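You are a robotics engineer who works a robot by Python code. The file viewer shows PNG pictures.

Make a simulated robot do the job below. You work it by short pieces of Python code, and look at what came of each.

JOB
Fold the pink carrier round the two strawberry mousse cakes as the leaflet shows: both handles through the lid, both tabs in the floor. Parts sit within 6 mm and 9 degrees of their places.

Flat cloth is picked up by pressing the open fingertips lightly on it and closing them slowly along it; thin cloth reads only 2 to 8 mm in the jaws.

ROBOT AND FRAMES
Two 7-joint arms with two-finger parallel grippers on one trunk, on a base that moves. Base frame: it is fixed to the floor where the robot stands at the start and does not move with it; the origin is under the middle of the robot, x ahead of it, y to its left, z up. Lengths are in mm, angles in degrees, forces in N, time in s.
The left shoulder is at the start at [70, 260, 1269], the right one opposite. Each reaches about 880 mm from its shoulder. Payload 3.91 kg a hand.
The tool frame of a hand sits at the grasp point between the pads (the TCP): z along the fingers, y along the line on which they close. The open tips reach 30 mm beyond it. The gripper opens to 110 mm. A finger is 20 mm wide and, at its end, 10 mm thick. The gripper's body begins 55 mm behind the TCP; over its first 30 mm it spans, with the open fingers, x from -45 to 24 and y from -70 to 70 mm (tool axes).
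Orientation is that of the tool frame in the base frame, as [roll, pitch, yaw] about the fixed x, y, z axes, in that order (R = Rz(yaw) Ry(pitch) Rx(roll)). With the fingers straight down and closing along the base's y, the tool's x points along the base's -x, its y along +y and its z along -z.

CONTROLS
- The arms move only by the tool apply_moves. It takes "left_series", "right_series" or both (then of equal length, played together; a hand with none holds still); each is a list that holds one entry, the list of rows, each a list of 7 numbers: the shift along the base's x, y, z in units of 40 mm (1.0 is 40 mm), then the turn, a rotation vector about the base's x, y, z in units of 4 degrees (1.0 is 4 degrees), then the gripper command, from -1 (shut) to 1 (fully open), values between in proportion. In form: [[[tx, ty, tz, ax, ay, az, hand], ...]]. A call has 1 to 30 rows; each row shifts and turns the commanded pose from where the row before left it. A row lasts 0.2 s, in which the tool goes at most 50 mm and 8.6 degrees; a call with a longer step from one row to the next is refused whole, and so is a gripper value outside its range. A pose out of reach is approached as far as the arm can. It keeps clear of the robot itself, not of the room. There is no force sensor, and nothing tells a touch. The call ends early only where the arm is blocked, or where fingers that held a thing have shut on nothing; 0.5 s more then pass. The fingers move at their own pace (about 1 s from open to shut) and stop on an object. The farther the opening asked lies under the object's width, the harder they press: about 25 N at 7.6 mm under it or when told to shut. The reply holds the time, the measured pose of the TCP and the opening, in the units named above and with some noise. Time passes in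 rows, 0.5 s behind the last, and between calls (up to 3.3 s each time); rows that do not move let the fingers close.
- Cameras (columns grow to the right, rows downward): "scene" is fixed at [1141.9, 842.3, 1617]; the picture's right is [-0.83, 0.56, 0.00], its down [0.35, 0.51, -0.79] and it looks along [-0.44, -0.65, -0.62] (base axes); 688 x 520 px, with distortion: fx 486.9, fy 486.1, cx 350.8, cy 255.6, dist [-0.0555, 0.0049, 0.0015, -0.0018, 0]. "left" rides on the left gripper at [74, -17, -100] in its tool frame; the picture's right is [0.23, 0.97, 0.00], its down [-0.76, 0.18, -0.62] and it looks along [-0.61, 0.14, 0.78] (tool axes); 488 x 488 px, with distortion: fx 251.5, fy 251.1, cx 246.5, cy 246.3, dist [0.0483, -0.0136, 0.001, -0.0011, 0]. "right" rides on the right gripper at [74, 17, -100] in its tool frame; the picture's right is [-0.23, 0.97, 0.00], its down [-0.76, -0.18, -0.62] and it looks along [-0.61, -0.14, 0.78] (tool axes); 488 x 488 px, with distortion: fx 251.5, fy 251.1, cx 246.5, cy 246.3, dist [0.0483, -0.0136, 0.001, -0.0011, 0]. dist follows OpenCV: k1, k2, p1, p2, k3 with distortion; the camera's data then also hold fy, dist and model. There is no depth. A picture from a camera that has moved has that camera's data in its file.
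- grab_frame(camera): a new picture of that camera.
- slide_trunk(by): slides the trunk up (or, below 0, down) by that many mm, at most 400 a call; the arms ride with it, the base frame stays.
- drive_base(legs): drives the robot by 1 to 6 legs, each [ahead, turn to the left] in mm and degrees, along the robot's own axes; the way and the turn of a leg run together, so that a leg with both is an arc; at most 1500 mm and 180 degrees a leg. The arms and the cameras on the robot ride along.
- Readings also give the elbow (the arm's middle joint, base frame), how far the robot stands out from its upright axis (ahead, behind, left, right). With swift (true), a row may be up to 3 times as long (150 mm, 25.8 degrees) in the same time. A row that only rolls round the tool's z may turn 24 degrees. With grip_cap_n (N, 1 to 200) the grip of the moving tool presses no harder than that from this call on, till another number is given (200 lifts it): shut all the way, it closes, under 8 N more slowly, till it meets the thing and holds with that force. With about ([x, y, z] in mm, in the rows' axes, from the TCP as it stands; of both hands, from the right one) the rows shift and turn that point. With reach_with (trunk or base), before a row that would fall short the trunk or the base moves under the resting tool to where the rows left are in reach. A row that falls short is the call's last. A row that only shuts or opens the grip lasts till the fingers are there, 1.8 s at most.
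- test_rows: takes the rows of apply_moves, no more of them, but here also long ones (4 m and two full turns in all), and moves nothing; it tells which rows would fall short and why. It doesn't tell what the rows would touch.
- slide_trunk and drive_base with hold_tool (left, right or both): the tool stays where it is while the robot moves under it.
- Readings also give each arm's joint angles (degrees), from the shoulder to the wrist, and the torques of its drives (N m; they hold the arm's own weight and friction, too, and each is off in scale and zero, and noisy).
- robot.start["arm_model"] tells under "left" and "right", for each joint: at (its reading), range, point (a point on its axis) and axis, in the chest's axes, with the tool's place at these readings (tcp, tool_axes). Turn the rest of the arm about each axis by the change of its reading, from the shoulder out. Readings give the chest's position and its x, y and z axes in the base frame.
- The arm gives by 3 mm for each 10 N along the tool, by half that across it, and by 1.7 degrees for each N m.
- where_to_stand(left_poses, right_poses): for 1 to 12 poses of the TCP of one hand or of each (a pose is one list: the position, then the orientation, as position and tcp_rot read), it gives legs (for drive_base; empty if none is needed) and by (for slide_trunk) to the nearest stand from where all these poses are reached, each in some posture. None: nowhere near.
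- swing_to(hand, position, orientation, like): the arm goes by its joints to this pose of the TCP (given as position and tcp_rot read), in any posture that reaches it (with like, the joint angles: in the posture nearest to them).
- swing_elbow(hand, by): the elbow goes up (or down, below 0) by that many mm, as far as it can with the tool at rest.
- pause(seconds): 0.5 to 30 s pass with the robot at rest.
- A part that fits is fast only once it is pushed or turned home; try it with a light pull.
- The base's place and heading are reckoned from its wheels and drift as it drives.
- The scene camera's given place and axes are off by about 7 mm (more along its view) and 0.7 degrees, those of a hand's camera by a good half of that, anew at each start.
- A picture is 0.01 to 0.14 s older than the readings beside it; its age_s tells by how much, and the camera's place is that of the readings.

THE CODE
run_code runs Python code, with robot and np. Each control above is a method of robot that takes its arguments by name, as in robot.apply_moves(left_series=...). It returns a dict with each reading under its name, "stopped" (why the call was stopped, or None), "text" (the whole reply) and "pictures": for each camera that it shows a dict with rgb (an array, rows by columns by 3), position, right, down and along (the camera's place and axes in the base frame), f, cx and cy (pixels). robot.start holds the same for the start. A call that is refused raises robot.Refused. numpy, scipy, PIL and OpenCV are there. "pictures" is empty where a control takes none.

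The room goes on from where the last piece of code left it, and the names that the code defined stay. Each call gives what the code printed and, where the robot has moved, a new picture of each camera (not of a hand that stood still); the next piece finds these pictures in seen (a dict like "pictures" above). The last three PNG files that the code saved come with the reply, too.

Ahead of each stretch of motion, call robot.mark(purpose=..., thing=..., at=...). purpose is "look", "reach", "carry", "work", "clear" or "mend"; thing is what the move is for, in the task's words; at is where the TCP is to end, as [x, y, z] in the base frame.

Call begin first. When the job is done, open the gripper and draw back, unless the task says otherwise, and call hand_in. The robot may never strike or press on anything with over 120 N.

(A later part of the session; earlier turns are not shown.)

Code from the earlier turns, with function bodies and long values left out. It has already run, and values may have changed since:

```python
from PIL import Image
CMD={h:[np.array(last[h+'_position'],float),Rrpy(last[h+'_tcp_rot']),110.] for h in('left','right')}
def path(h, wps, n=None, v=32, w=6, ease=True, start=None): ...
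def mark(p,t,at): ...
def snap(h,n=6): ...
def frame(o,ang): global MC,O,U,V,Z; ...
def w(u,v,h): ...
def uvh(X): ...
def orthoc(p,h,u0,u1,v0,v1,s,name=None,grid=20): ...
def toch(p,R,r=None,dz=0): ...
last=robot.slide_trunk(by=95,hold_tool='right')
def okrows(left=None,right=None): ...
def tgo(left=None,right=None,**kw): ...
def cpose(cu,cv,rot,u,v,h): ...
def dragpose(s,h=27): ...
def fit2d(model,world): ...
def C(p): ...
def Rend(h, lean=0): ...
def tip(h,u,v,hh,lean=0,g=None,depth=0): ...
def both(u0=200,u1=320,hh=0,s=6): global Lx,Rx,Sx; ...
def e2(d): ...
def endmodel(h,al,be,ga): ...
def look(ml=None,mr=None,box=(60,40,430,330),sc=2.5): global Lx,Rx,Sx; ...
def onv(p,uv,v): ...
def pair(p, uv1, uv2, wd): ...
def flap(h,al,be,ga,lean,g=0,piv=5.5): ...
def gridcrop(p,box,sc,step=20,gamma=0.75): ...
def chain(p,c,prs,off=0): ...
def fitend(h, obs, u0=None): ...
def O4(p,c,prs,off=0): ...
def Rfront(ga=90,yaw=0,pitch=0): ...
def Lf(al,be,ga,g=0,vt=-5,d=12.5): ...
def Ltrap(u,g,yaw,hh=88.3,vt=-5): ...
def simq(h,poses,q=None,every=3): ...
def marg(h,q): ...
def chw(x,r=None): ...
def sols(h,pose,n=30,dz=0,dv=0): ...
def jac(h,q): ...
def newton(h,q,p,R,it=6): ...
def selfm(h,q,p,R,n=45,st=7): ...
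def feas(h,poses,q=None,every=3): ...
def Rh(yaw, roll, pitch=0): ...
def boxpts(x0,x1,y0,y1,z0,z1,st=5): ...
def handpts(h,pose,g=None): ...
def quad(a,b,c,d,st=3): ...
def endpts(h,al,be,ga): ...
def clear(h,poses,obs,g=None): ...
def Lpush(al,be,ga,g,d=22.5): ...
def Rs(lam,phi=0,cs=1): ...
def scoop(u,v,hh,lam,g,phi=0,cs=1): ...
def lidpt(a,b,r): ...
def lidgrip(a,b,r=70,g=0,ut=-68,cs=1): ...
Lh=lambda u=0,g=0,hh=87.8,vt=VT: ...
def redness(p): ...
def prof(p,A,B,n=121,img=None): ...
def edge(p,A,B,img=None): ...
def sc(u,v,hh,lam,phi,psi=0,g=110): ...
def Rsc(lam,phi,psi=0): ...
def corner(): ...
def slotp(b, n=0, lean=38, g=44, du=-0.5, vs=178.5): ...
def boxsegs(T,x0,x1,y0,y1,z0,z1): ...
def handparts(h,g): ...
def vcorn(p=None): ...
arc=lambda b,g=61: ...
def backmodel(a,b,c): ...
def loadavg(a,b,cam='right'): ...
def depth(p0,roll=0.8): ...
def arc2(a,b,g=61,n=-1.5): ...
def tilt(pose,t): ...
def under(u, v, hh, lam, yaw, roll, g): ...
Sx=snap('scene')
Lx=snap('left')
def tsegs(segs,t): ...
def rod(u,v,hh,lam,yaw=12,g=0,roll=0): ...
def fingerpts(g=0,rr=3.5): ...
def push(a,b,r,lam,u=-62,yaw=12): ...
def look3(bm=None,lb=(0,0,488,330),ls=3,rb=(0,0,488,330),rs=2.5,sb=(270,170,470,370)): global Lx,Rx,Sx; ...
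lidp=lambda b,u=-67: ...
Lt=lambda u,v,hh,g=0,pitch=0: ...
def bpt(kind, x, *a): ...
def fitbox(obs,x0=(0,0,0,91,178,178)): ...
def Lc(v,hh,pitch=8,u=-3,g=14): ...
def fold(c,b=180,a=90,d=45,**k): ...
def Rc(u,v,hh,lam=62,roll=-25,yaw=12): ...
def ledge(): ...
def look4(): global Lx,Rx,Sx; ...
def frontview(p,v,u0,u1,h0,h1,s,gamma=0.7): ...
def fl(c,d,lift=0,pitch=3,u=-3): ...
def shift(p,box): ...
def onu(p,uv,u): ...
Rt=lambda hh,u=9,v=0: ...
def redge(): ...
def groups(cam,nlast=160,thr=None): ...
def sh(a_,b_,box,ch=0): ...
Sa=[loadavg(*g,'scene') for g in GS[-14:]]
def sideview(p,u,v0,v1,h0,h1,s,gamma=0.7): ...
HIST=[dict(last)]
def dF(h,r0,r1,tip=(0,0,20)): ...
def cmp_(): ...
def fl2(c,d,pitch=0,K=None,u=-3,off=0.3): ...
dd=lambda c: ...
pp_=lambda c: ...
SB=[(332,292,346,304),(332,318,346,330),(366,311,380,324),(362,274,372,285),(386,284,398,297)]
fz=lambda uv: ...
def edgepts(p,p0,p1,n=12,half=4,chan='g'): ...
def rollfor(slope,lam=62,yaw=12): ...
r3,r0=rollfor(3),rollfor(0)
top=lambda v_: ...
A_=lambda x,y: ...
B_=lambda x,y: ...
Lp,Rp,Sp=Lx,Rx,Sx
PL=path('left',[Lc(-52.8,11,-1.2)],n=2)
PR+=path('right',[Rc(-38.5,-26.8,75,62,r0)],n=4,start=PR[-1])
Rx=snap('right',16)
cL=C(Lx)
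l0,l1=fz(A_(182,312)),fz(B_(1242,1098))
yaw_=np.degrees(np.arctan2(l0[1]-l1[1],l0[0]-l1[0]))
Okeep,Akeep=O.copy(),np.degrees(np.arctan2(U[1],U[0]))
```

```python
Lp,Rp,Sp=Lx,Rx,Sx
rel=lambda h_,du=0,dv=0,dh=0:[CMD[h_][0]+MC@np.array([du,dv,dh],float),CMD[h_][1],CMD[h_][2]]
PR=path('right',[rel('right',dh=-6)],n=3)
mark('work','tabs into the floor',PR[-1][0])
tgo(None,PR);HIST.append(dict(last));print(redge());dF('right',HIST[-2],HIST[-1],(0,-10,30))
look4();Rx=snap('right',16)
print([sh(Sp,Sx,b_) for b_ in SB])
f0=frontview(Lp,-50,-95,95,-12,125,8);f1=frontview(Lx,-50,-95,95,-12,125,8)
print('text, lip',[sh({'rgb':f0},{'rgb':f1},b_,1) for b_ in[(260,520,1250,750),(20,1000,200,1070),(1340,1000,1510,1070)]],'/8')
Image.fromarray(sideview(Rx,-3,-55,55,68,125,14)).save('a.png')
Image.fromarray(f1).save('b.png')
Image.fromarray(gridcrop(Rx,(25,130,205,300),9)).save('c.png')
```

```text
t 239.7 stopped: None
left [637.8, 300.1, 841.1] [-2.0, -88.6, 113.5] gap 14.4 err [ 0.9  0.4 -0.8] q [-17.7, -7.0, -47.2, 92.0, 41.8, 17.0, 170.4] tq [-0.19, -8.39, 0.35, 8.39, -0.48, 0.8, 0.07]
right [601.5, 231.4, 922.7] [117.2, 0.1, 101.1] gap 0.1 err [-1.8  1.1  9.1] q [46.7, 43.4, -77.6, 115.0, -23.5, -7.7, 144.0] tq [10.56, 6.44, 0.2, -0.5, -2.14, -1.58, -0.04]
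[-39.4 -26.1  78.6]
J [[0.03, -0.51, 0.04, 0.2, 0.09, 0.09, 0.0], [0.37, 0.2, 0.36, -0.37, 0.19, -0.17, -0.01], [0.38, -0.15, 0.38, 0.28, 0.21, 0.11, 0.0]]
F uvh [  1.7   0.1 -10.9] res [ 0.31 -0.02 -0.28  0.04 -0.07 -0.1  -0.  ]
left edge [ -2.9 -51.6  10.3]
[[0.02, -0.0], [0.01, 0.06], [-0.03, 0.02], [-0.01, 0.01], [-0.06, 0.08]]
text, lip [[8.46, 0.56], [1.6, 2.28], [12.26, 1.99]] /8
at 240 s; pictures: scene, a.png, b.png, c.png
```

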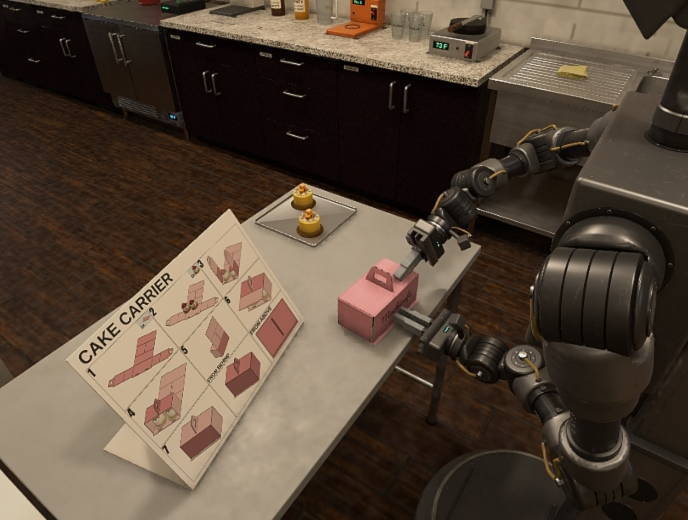

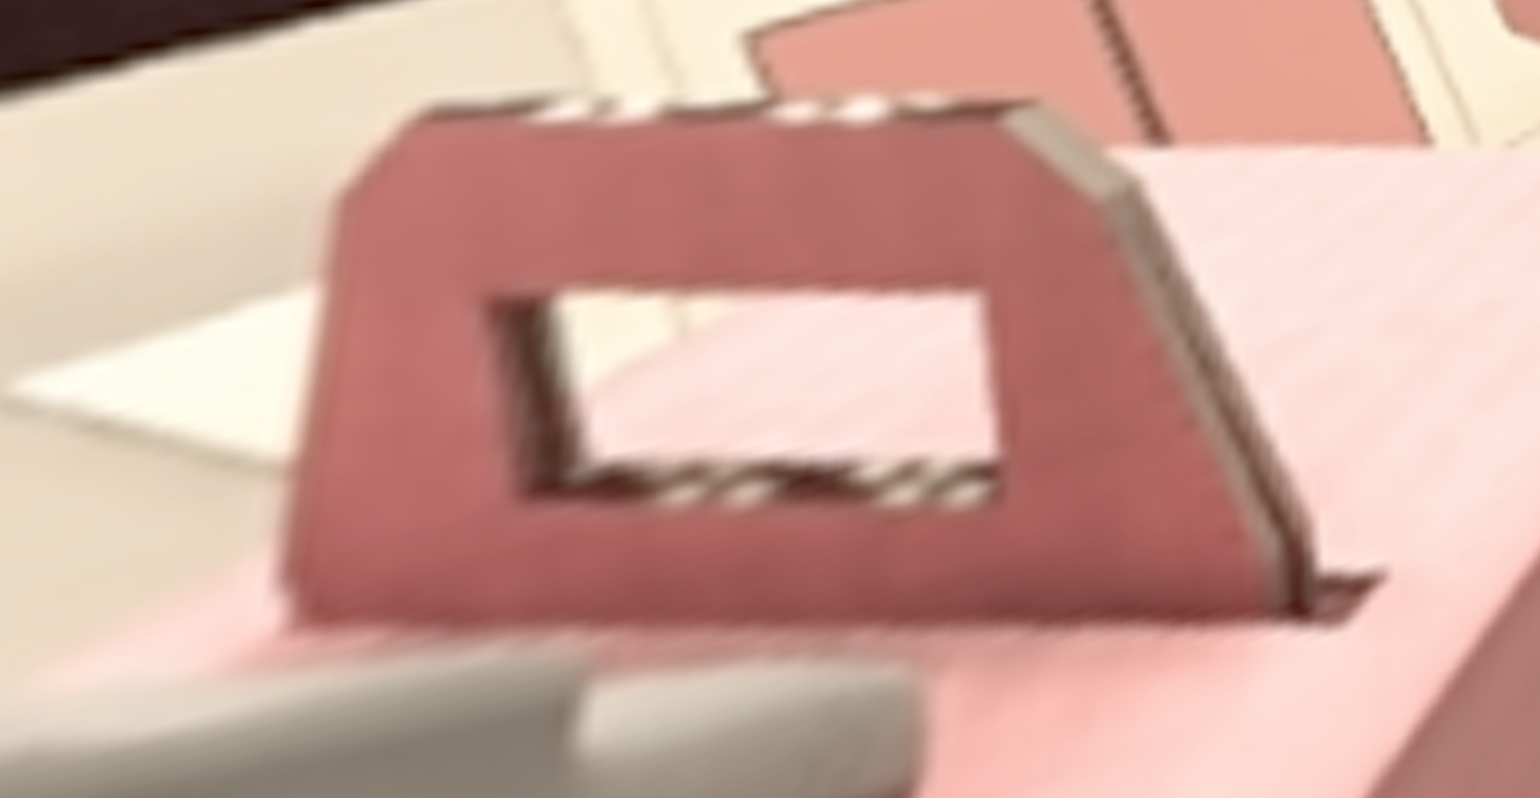

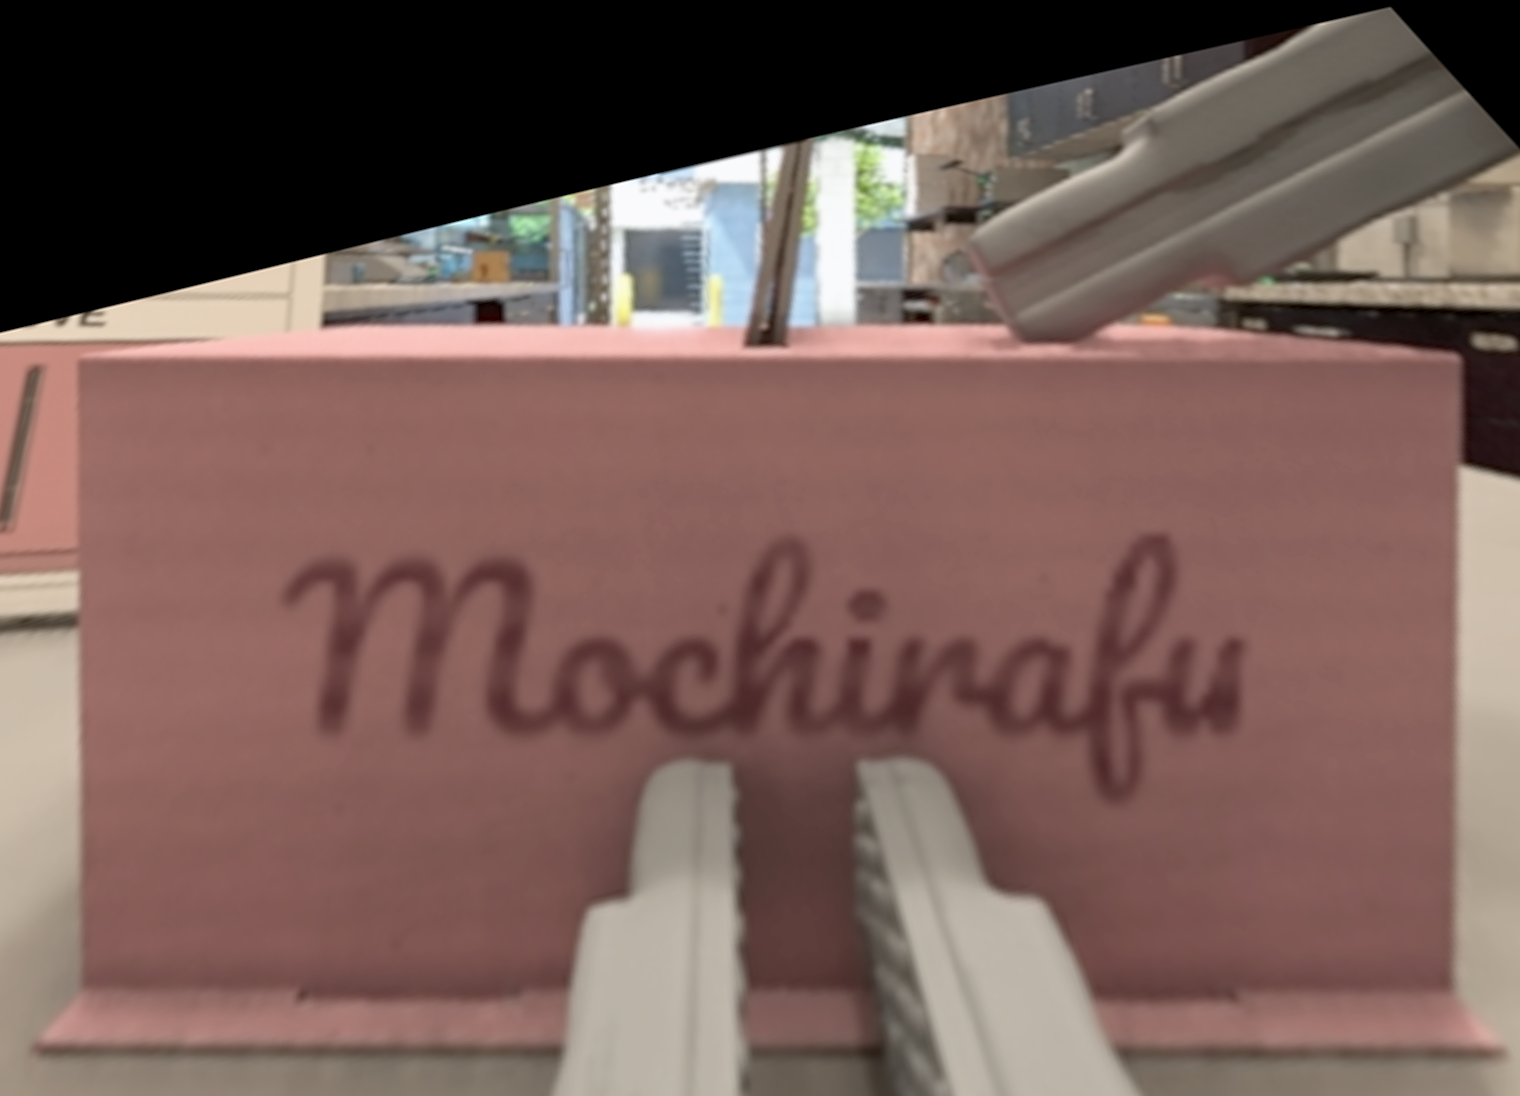

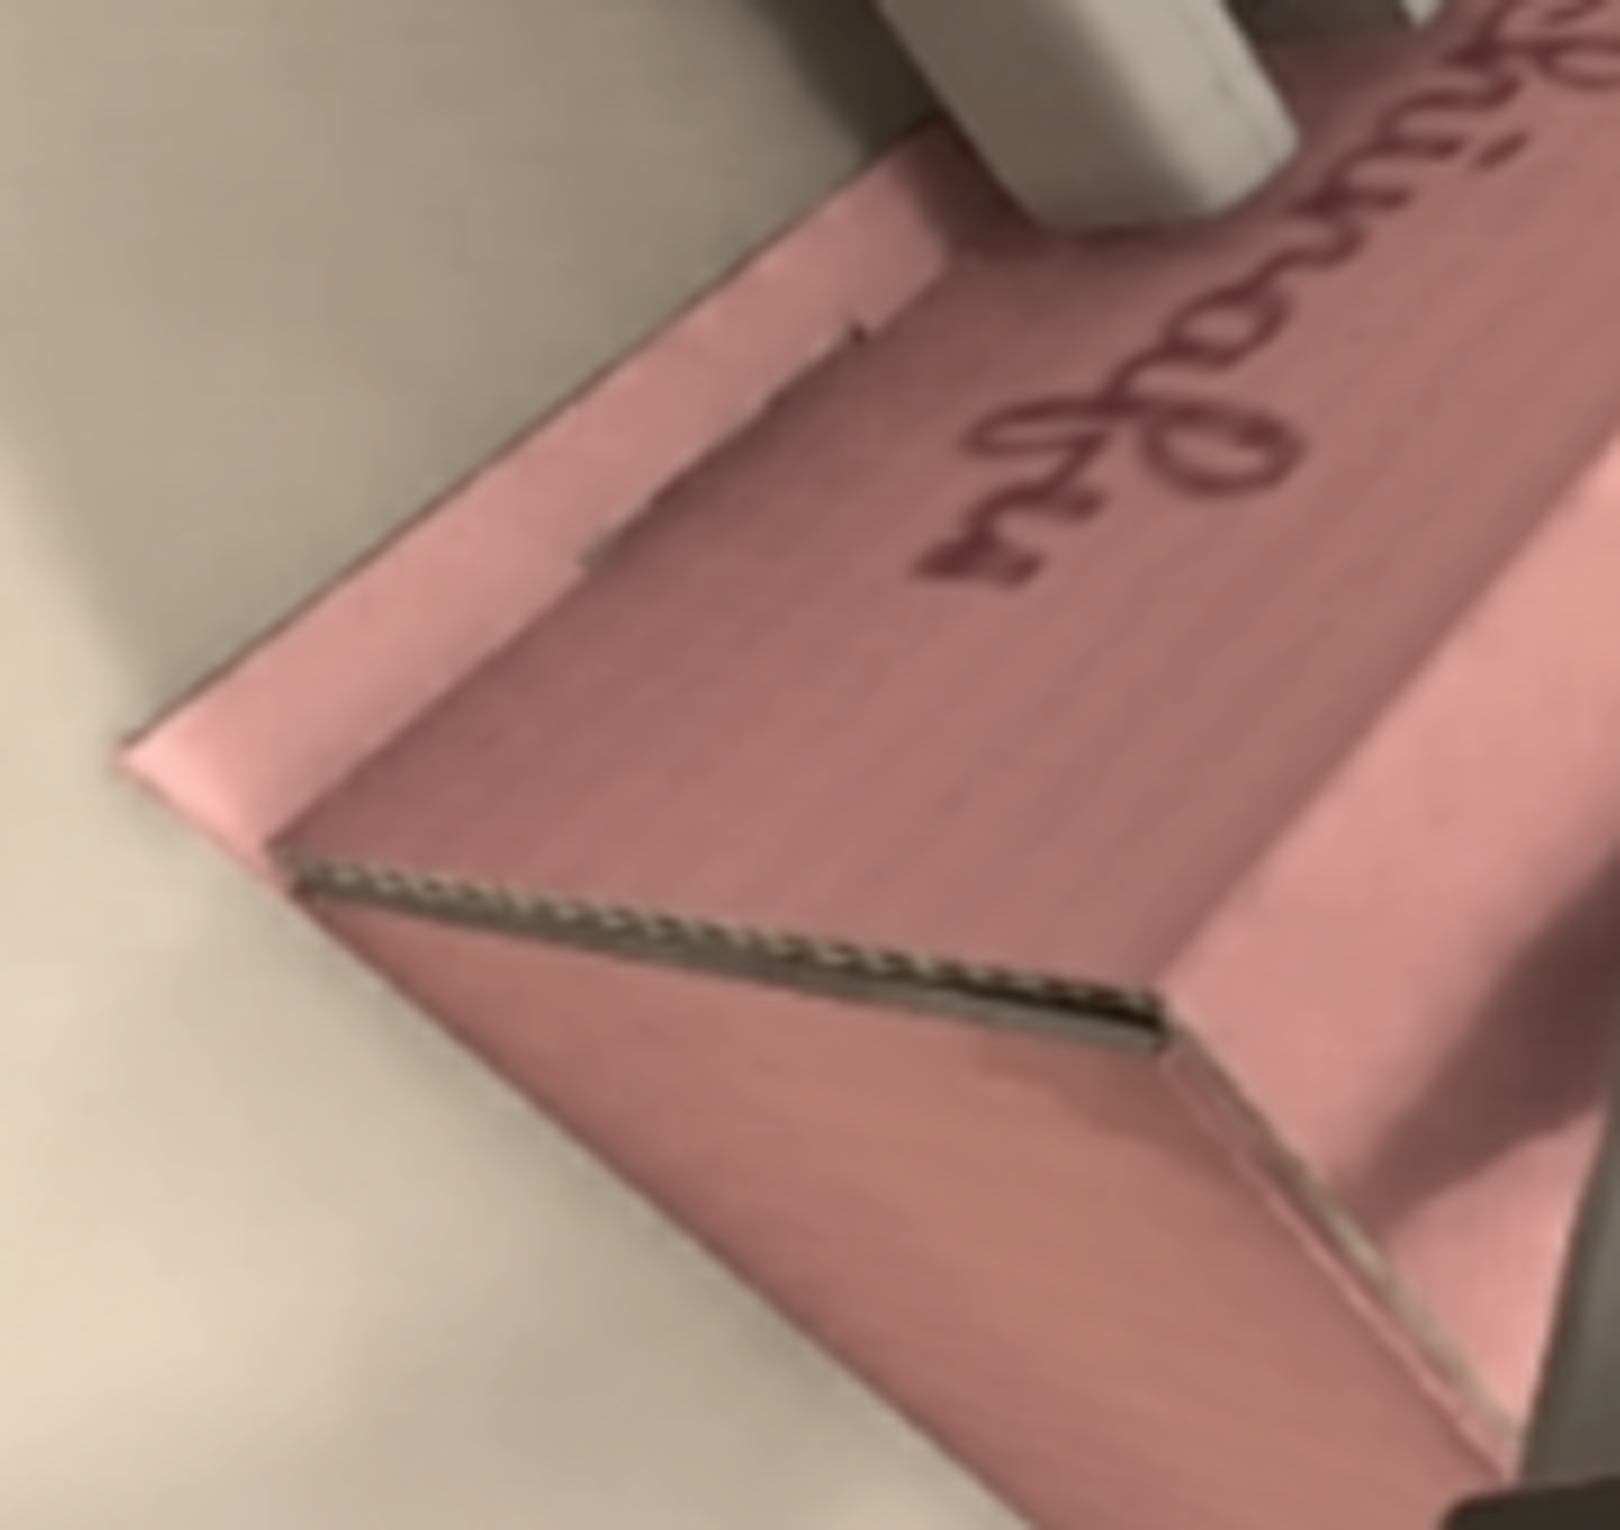

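```python
GS=groups('scene',500);GL=groups('left',500);print(GS[-26:]);print(GL[-26:])
Sb=[loadavg(*g,'scene') for g in GS[-24:]]
Image.fromarray(np.vstack([np.hstack([gridcrop(p,(360,260,400,298),8) for p in Sb[i:i+6]]) for i in range(0,24,6)])).save('a.png')
Lb=[loadavg(*g,'left') for g in GL[-24:]]
Image.fromarray(np.vstack([np.hstack([gridcrop(p,(205,0,305,200),2) for p in Lb[i:i+8]]) for i in range(0,24,8)])).save('b.png')
Image.fromarray(frontview(Lx,-33,-20,20,72,112,30)).save('c.png');print(uvh(C(Lx)['position']))
```

```text
[(1006, 1011), (1027, 1033), (1085, 1090), (1109, 1114), (1141, 1146), (1162, 1167), (1183, 1188), (1204, 1209), (1227, 1232), (1248, 1253), (1269, 1278), (1298, 1307), (1327, 1336), (1356, 1365), (1385, 1394), (1414, 1423), (1441, 1450), (1489, 1498), (1519, 1528), (1548, 1557), (1579, 1588), (1608, 1617), (1637, 1646), (1668, 1677), (1717, 1726), (1762, 1771)]
[(991, 997), (1012, 1018), (1091, 1097), (1115, 1121), (1147, 1153), (1168, 1174), (1189, 1195), (1210, 1216), (1233, 1239), (1254, 1260), (1279, 1289), (1308, 1318), (1337, 1347), (1366, 1376), (1395, 1405), (1424, 1434), (1451, 1460), (1499, 1509), (1529, 1539), (1558, 1568), (1589, 1599), (1618, 1628), (1647, 1657), (1678, 1688), (1727, 1736), (1772, 1781)]
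[   1.48560425 -183.93592256   90.2596255 ]
at 240 s; pictures: a.png, b.png, c.png
```

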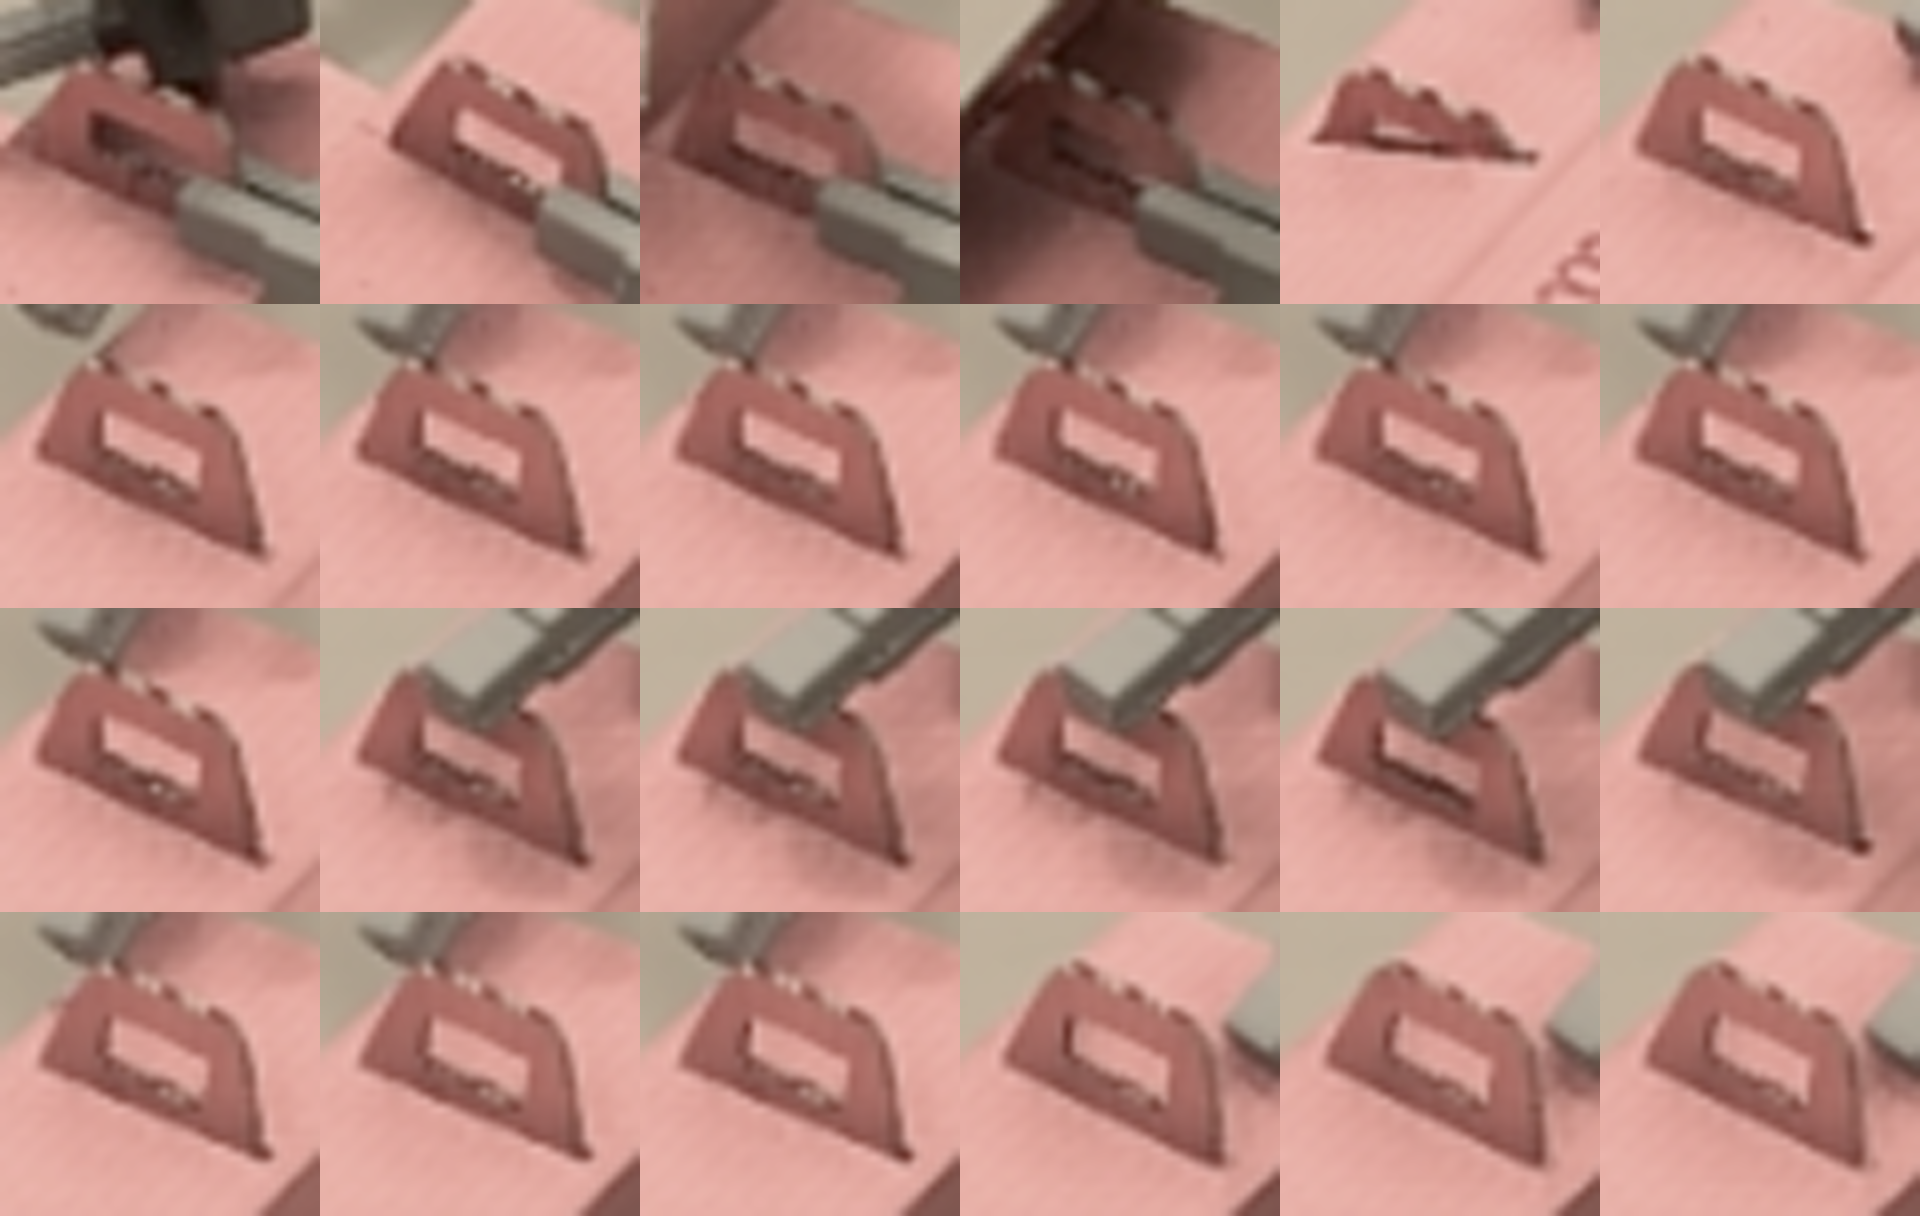

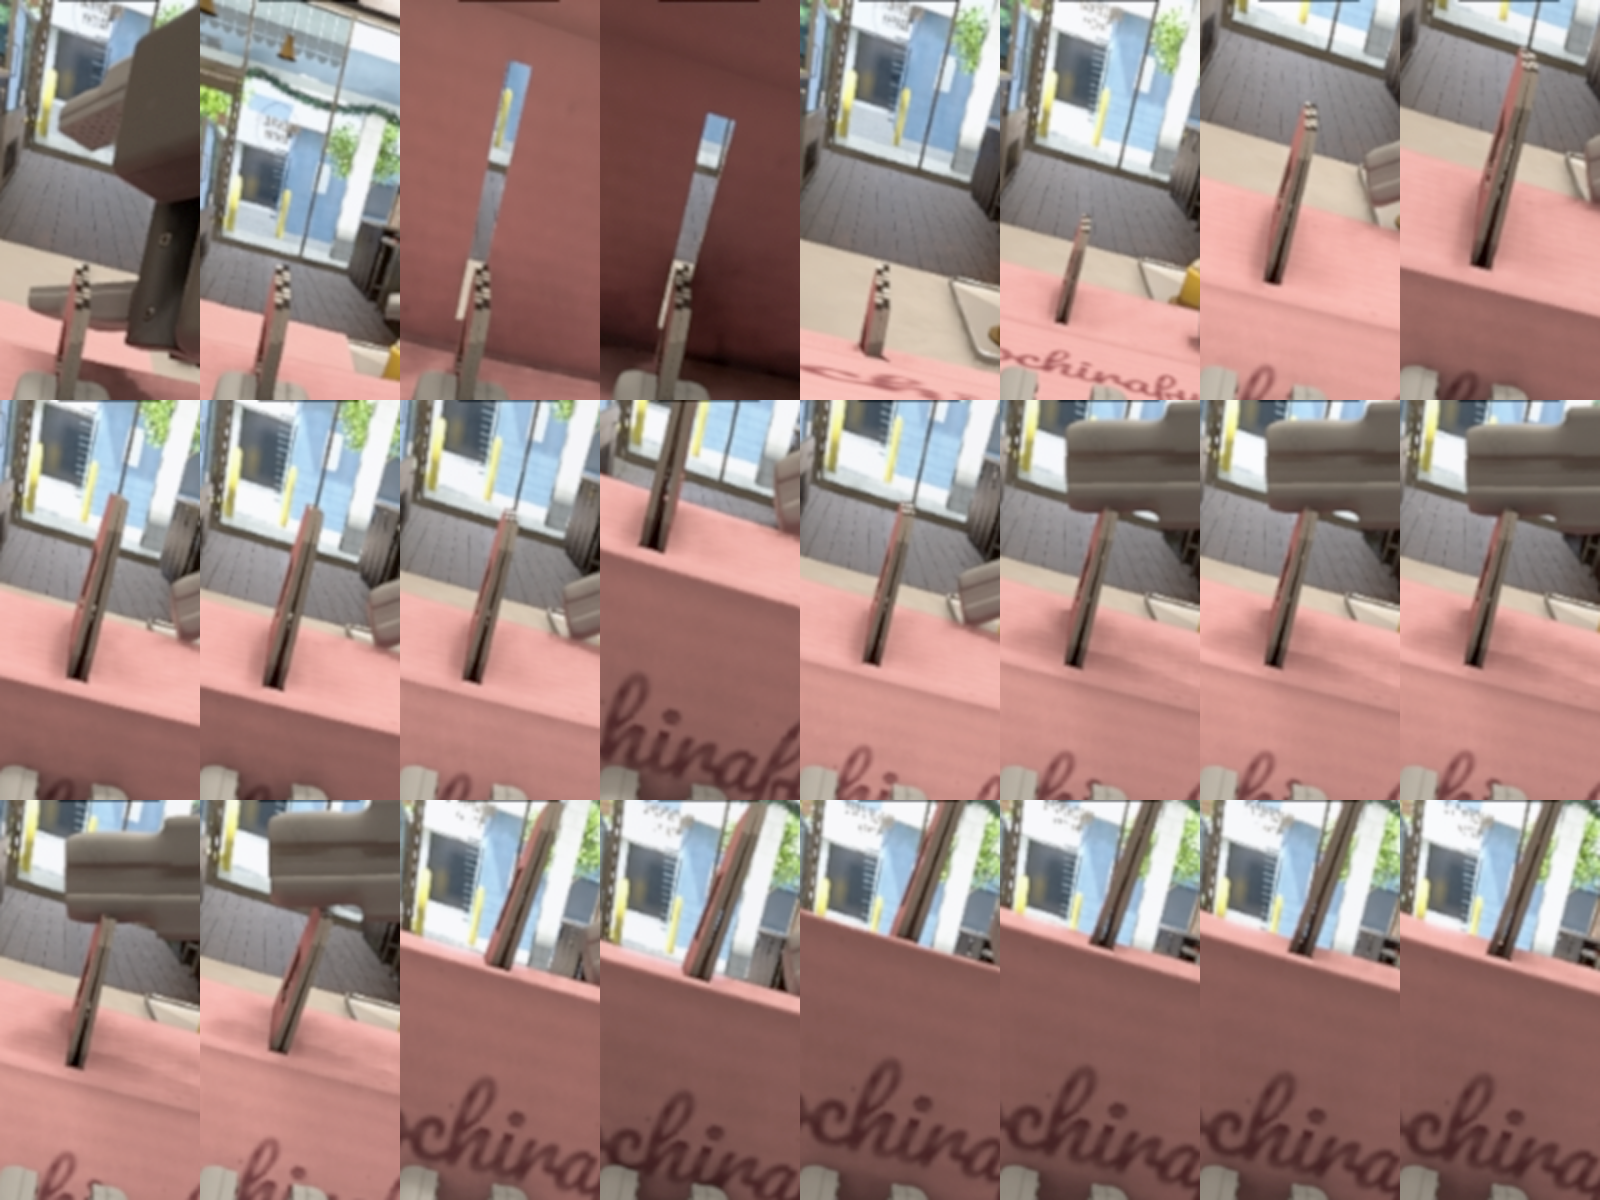

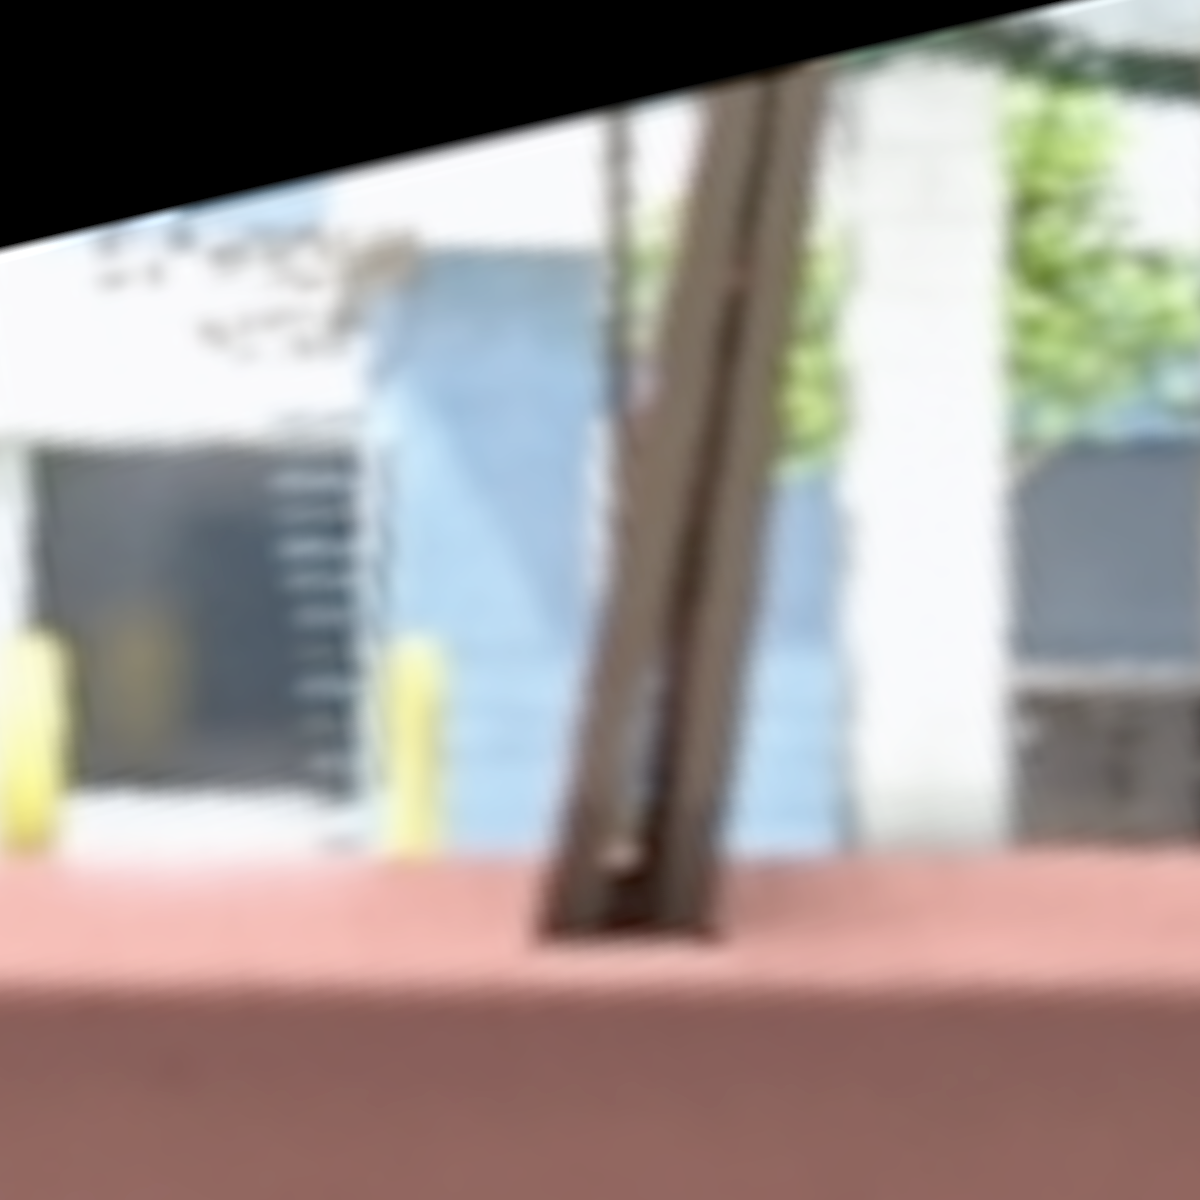

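```python
Lp,Rp,Sp=Lx,Rx,Sx
def Ru(u,hh,v=0,lam=62,yaw=2):
    R=Rc(0,0,0,lam,rollfor(0,lam,yaw),yaw)[1];return [w(u,v,hh)-R@np.array([0,10,30.]),R,0]
PL=path('left',[Lc(-53,4,3,-2,32),Lc(-53,-2.5,3,-2,40)],n=6)
PR=path('right',[rel('right',dh=16),Ru(-22,107,-8),Ru(-12,108)],n=7)
PR+=path('right',[Ru(-3,108),Ru(7.5,106)],n=5,start=PR[-1]);PR+=PR[-1:]
PR+=path('right',[Ru(-3,108),Ru(-18,109)],n=5,start=PR[-1])
print(okrows(PL,PR));simq('left',PL,every=5);simq('right',PR,every=6)
for p in PR[:8]:print(uvh(p[0]+p[1]@np.array([0,-10,30.])).round(1),uvh(p[0]+p[1]@np.array([0,10,30.])).round(1))
mark('mend','handles of the carrier',PR[-1][0])
tgo(PL,PR);HIST.append(dict(last));dF('left',HIST[-2],HIST[-1],(0,0,30))
look4();Rx=snap('right',12)
print([sh(Sp,Sx,b_) for b_ in SB])
Image.fromarray(sideview(Rx,-3,-55,55,68,125,14)).save('a.png')
Image.fromarray(frontview(Lx,-50,-95,95,-12,125,8)).save('b.png')
```

```text
True
0 [-19.  -8. -45.  93.  39.  16. 169.] 0.0 elbow [ 148. -516.   89.]
5 [-19.  -7. -45.  94.  38.  12. 169.] 0.0 elbow [ 154. -518.   88.]
0 [ 48.  43. -78. 115. -25.  -9. 145.] 0.0 elbow [-511. -143.  253.]
6 [ 54.  39. -78. 107. -30.   1. 145.] 0.0 elbow [-487. -113.  267.]
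12 [ 54.  36. -78. 106. -30.  -0. 145.] 0.0 elbow [-471. -106.  262.]
17 [ 54.  40. -78. 108. -30.   2. 145.] 0.0 elbow [-492. -115.  269.]
[-38.6 -24.5  77.5] [-29.2 -23.   95.1]
[-38.6 -24.5  85. ] [-29.2 -23.  102.6]
[-37.9 -22.4  87. ] [-28.5 -21.3 104.6]
[-35.9 -16.3  88.2] [-26.5 -15.6 105.8]
[-32.6  -9.9  89. ] [-23.2  -9.5 106.7]
[-27.4  -4.6  89.9] [-18.   -4.4 107.5]
[-21.4  -0.3  90.3] [-12.   0. 108.]
[-18.4  -0.3  90.3] [ -9.   0. 108.]
t 243.6 stopped: None
left [639.6, 301.3, 832.8] [178.4, -87.7, -68.9] gap 40.5 err [ 0.3 -0.   2.2] q [-18.8, -6.3, -45.4, 94.1, 38.4, 12.6, 169.4] tq [-3.22, -6.43, 1.13, 5.57, 0.01, -0.65, 0.0]
right [620.8, 209.9, 935.2] [118.0, -0.2, 107.6] gap 0.1 err [-1.7  1.2 -0.6] q [53.2, 40.2, -77.9, 108.2, -30.1, 1.4, 144.9] tq [20.24, 3.78, 8.05, 3.51, 1.39, 0.61, -0.02]
J [[0.03, 0.3, 0.48, 0.09, 0.29, 0.04, -0.0], [0.44, -0.1, 0.16, 0.11, -0.0, 0.01, 0.0], [0.35, -0.24, -0.12, 0.44, -0.05, 0.22, 0.0]]
F uvh [ 0.7 -1.9 -6.3] res [-0.01  0.04  0.    0.07 -0.05 -0.11 -0.07]
left edge [ -1.9 -52.8   0.1]
[None, [-1.91, 3.95], [0.08, 2.44], None, [-2.69, 1.58]]
at 244 s; pictures: scene, right, left, s.png, a.png, b.png
```

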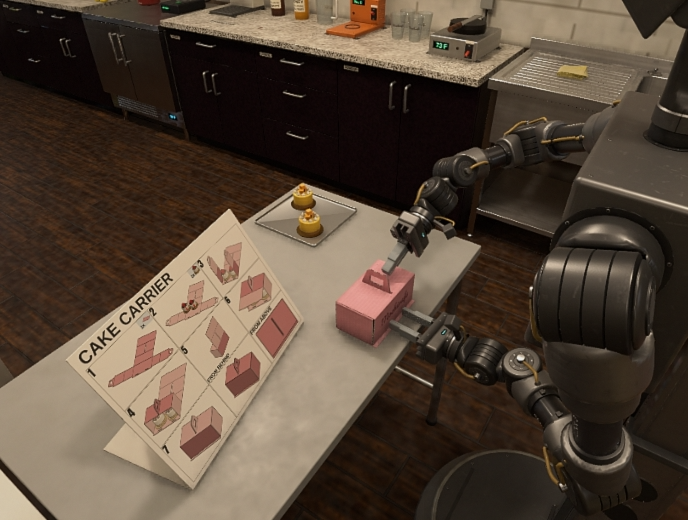

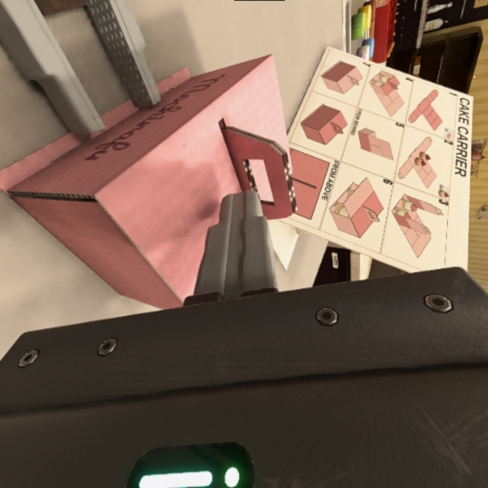

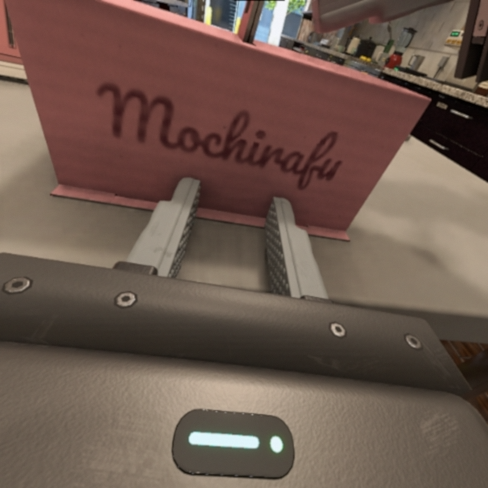

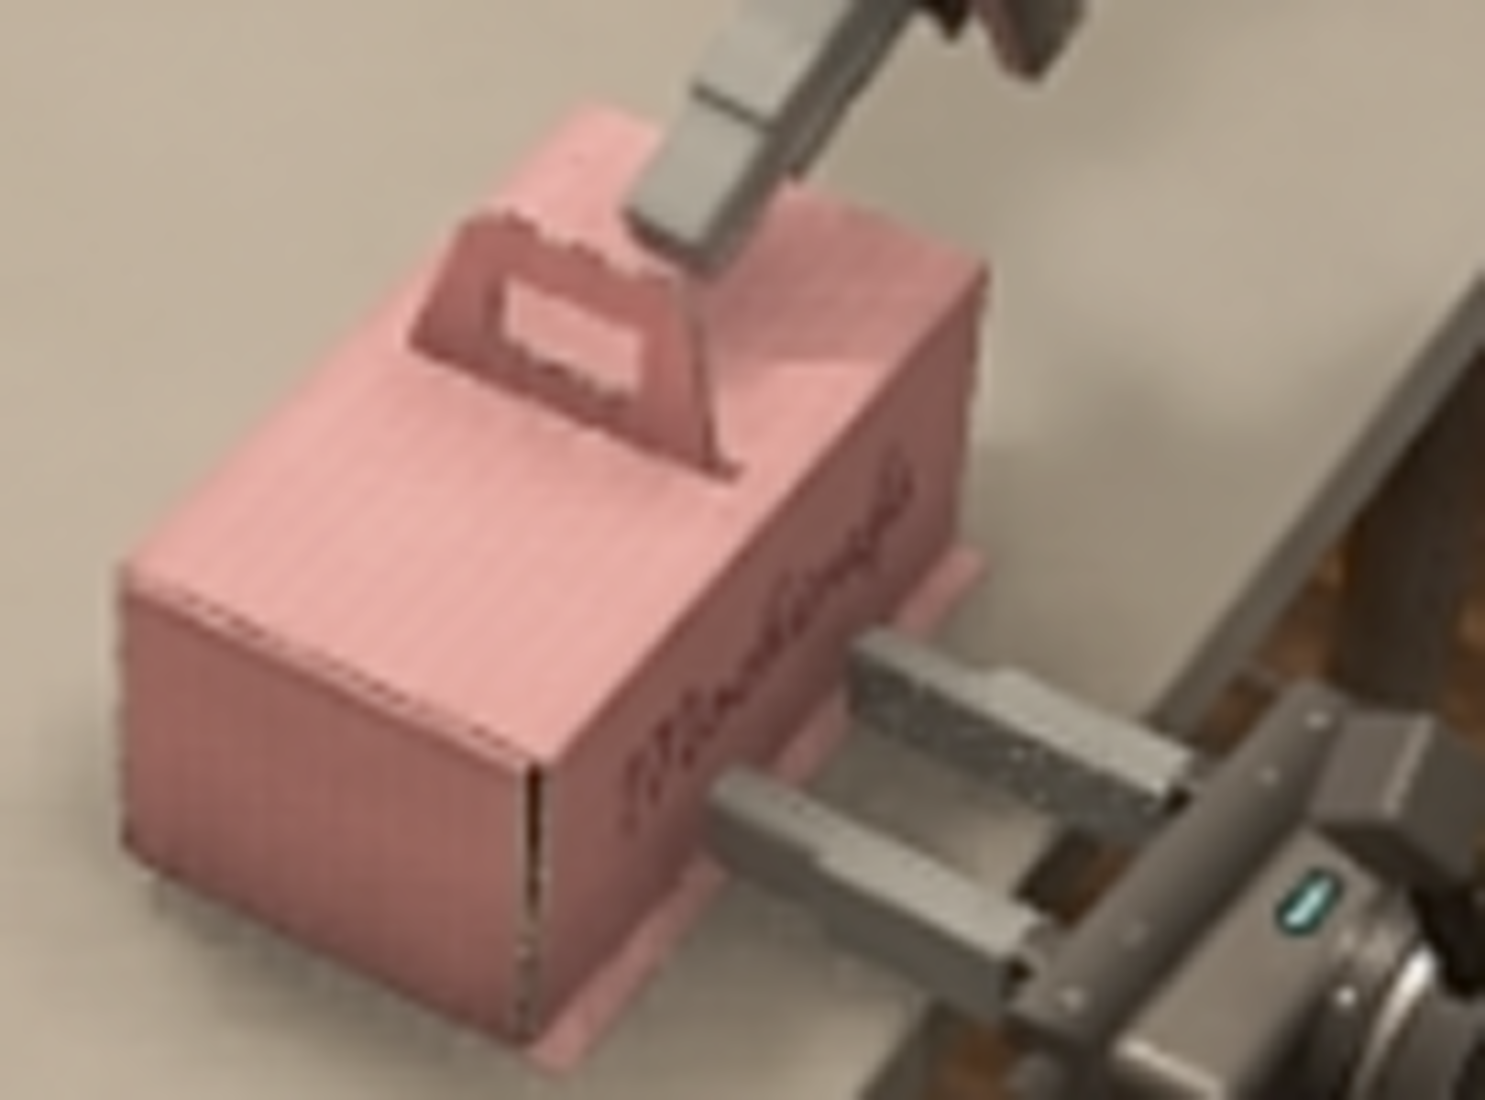

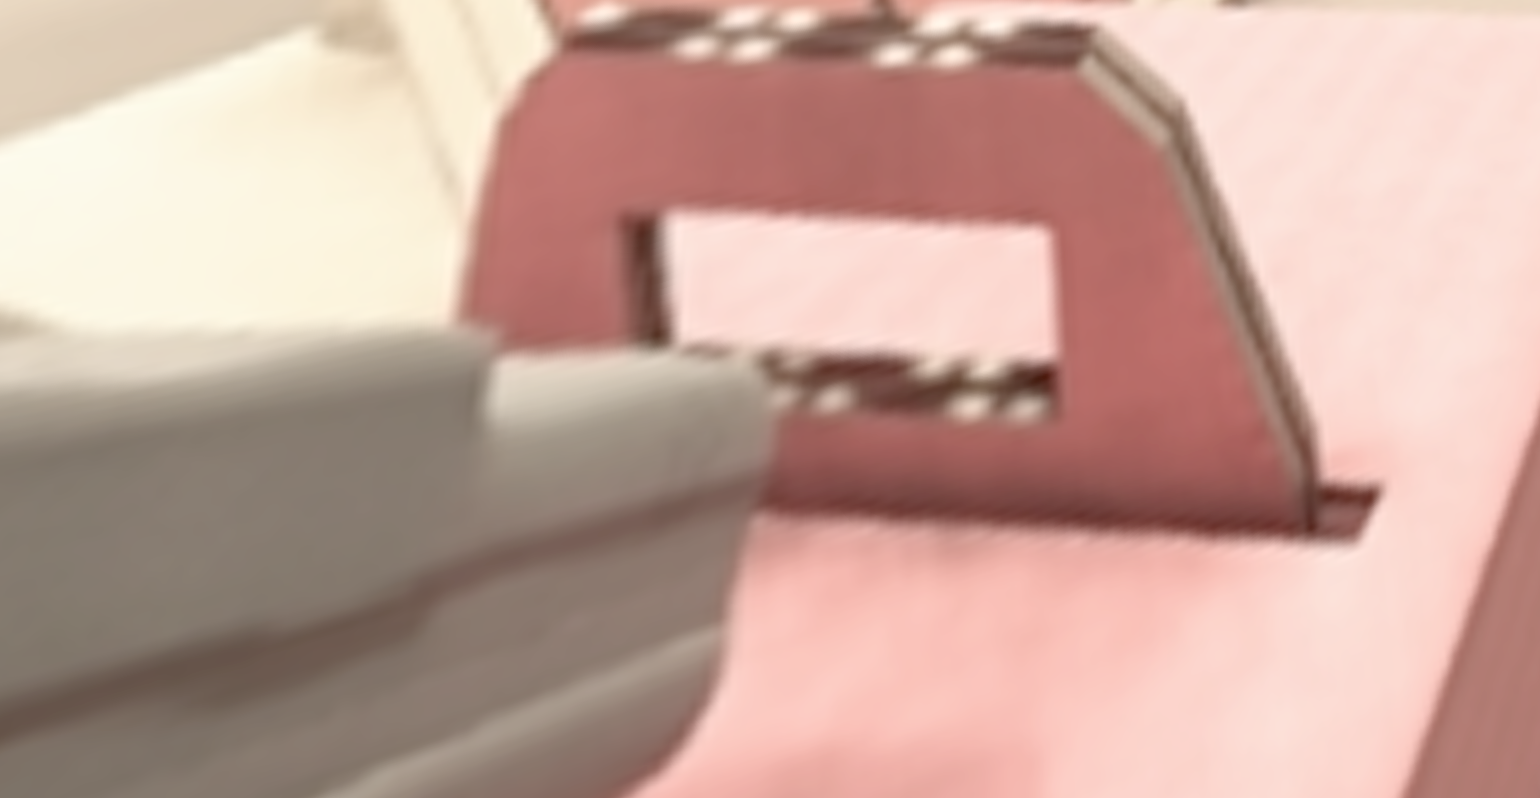

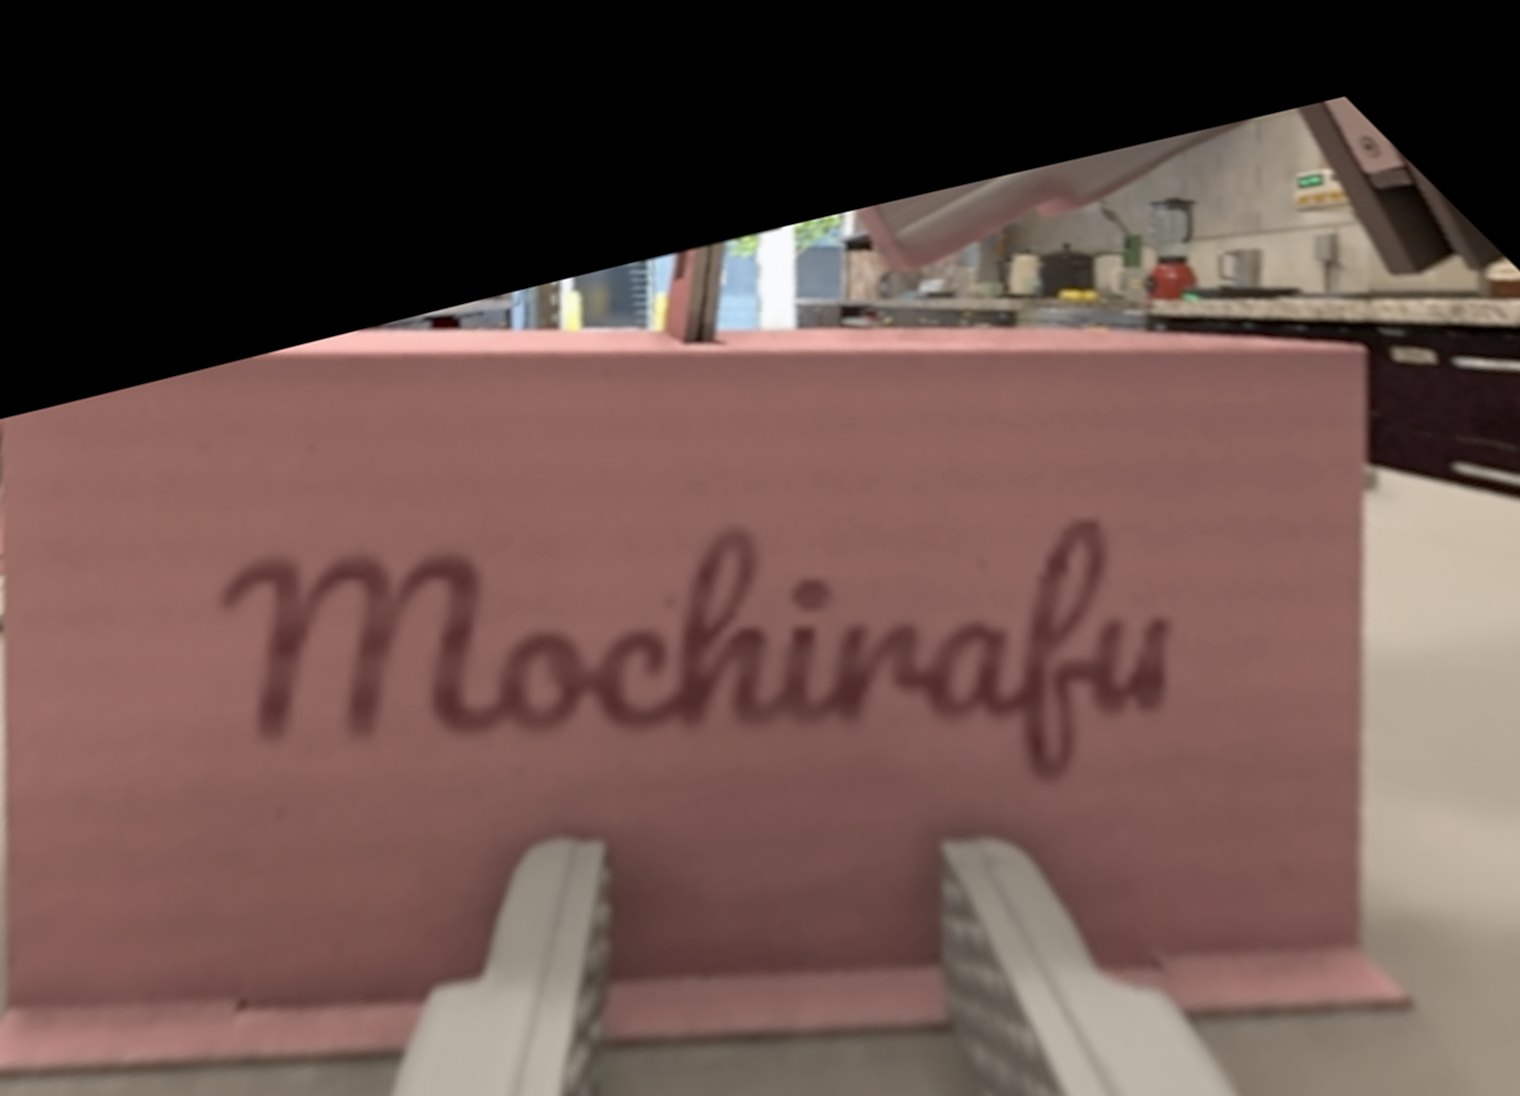

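```python
cL=C(Lx)
Image.fromarray(np.vstack([gridcrop(Lx,(35,160,195,220),10),gridcrop(Lx,(230,195,390,255),10)])).save('a.png')
l0,l1=fz((49.6,192.8)),fz((350,239.2));print(l0,l1,np.linalg.norm(l0-l1))
yw_=np.degrees(np.arctan2(l0[1]-l1[1],l0[0]-l1[0]));m_=(l0+l1)/2;print(yw_,m_)
Acur=np.degrees(np.arctan2(U[1],U[0]));Mw=w(*m_)
frame(O,Acur-yw_);frame(Mw+57.8*V-1.0*U,Acur-yw_)
print(uvh(C(Lx)['position']),uvh(C(Rx)['position']),ledge())
Image.fromarray(np.hstack([sideview(Rx,-2,-55,55,68,125,11),frontview(Lx,-33,-12,12,74,99.1,25)[:627]])).save('b.png')
Image.fromarray(sideview(Rx,-87,-65,60,-8,88,12)).save('c.png')
```

```text
[ 92.11454614 -61.2758345    0.        ] [-82.15609564 -48.72402008   0.        ] 174.72207825560594
-4.1196053707465685 [  4.97922525 -54.99992729   0.        ]
[  13.56022515 -180.79769794   88.15493809] [-126.0611583   -87.66080262  177.0267863 ] [ -6.  -56.1   0.1]
at 244 s; pictures: a.png, b.png, c.png
```

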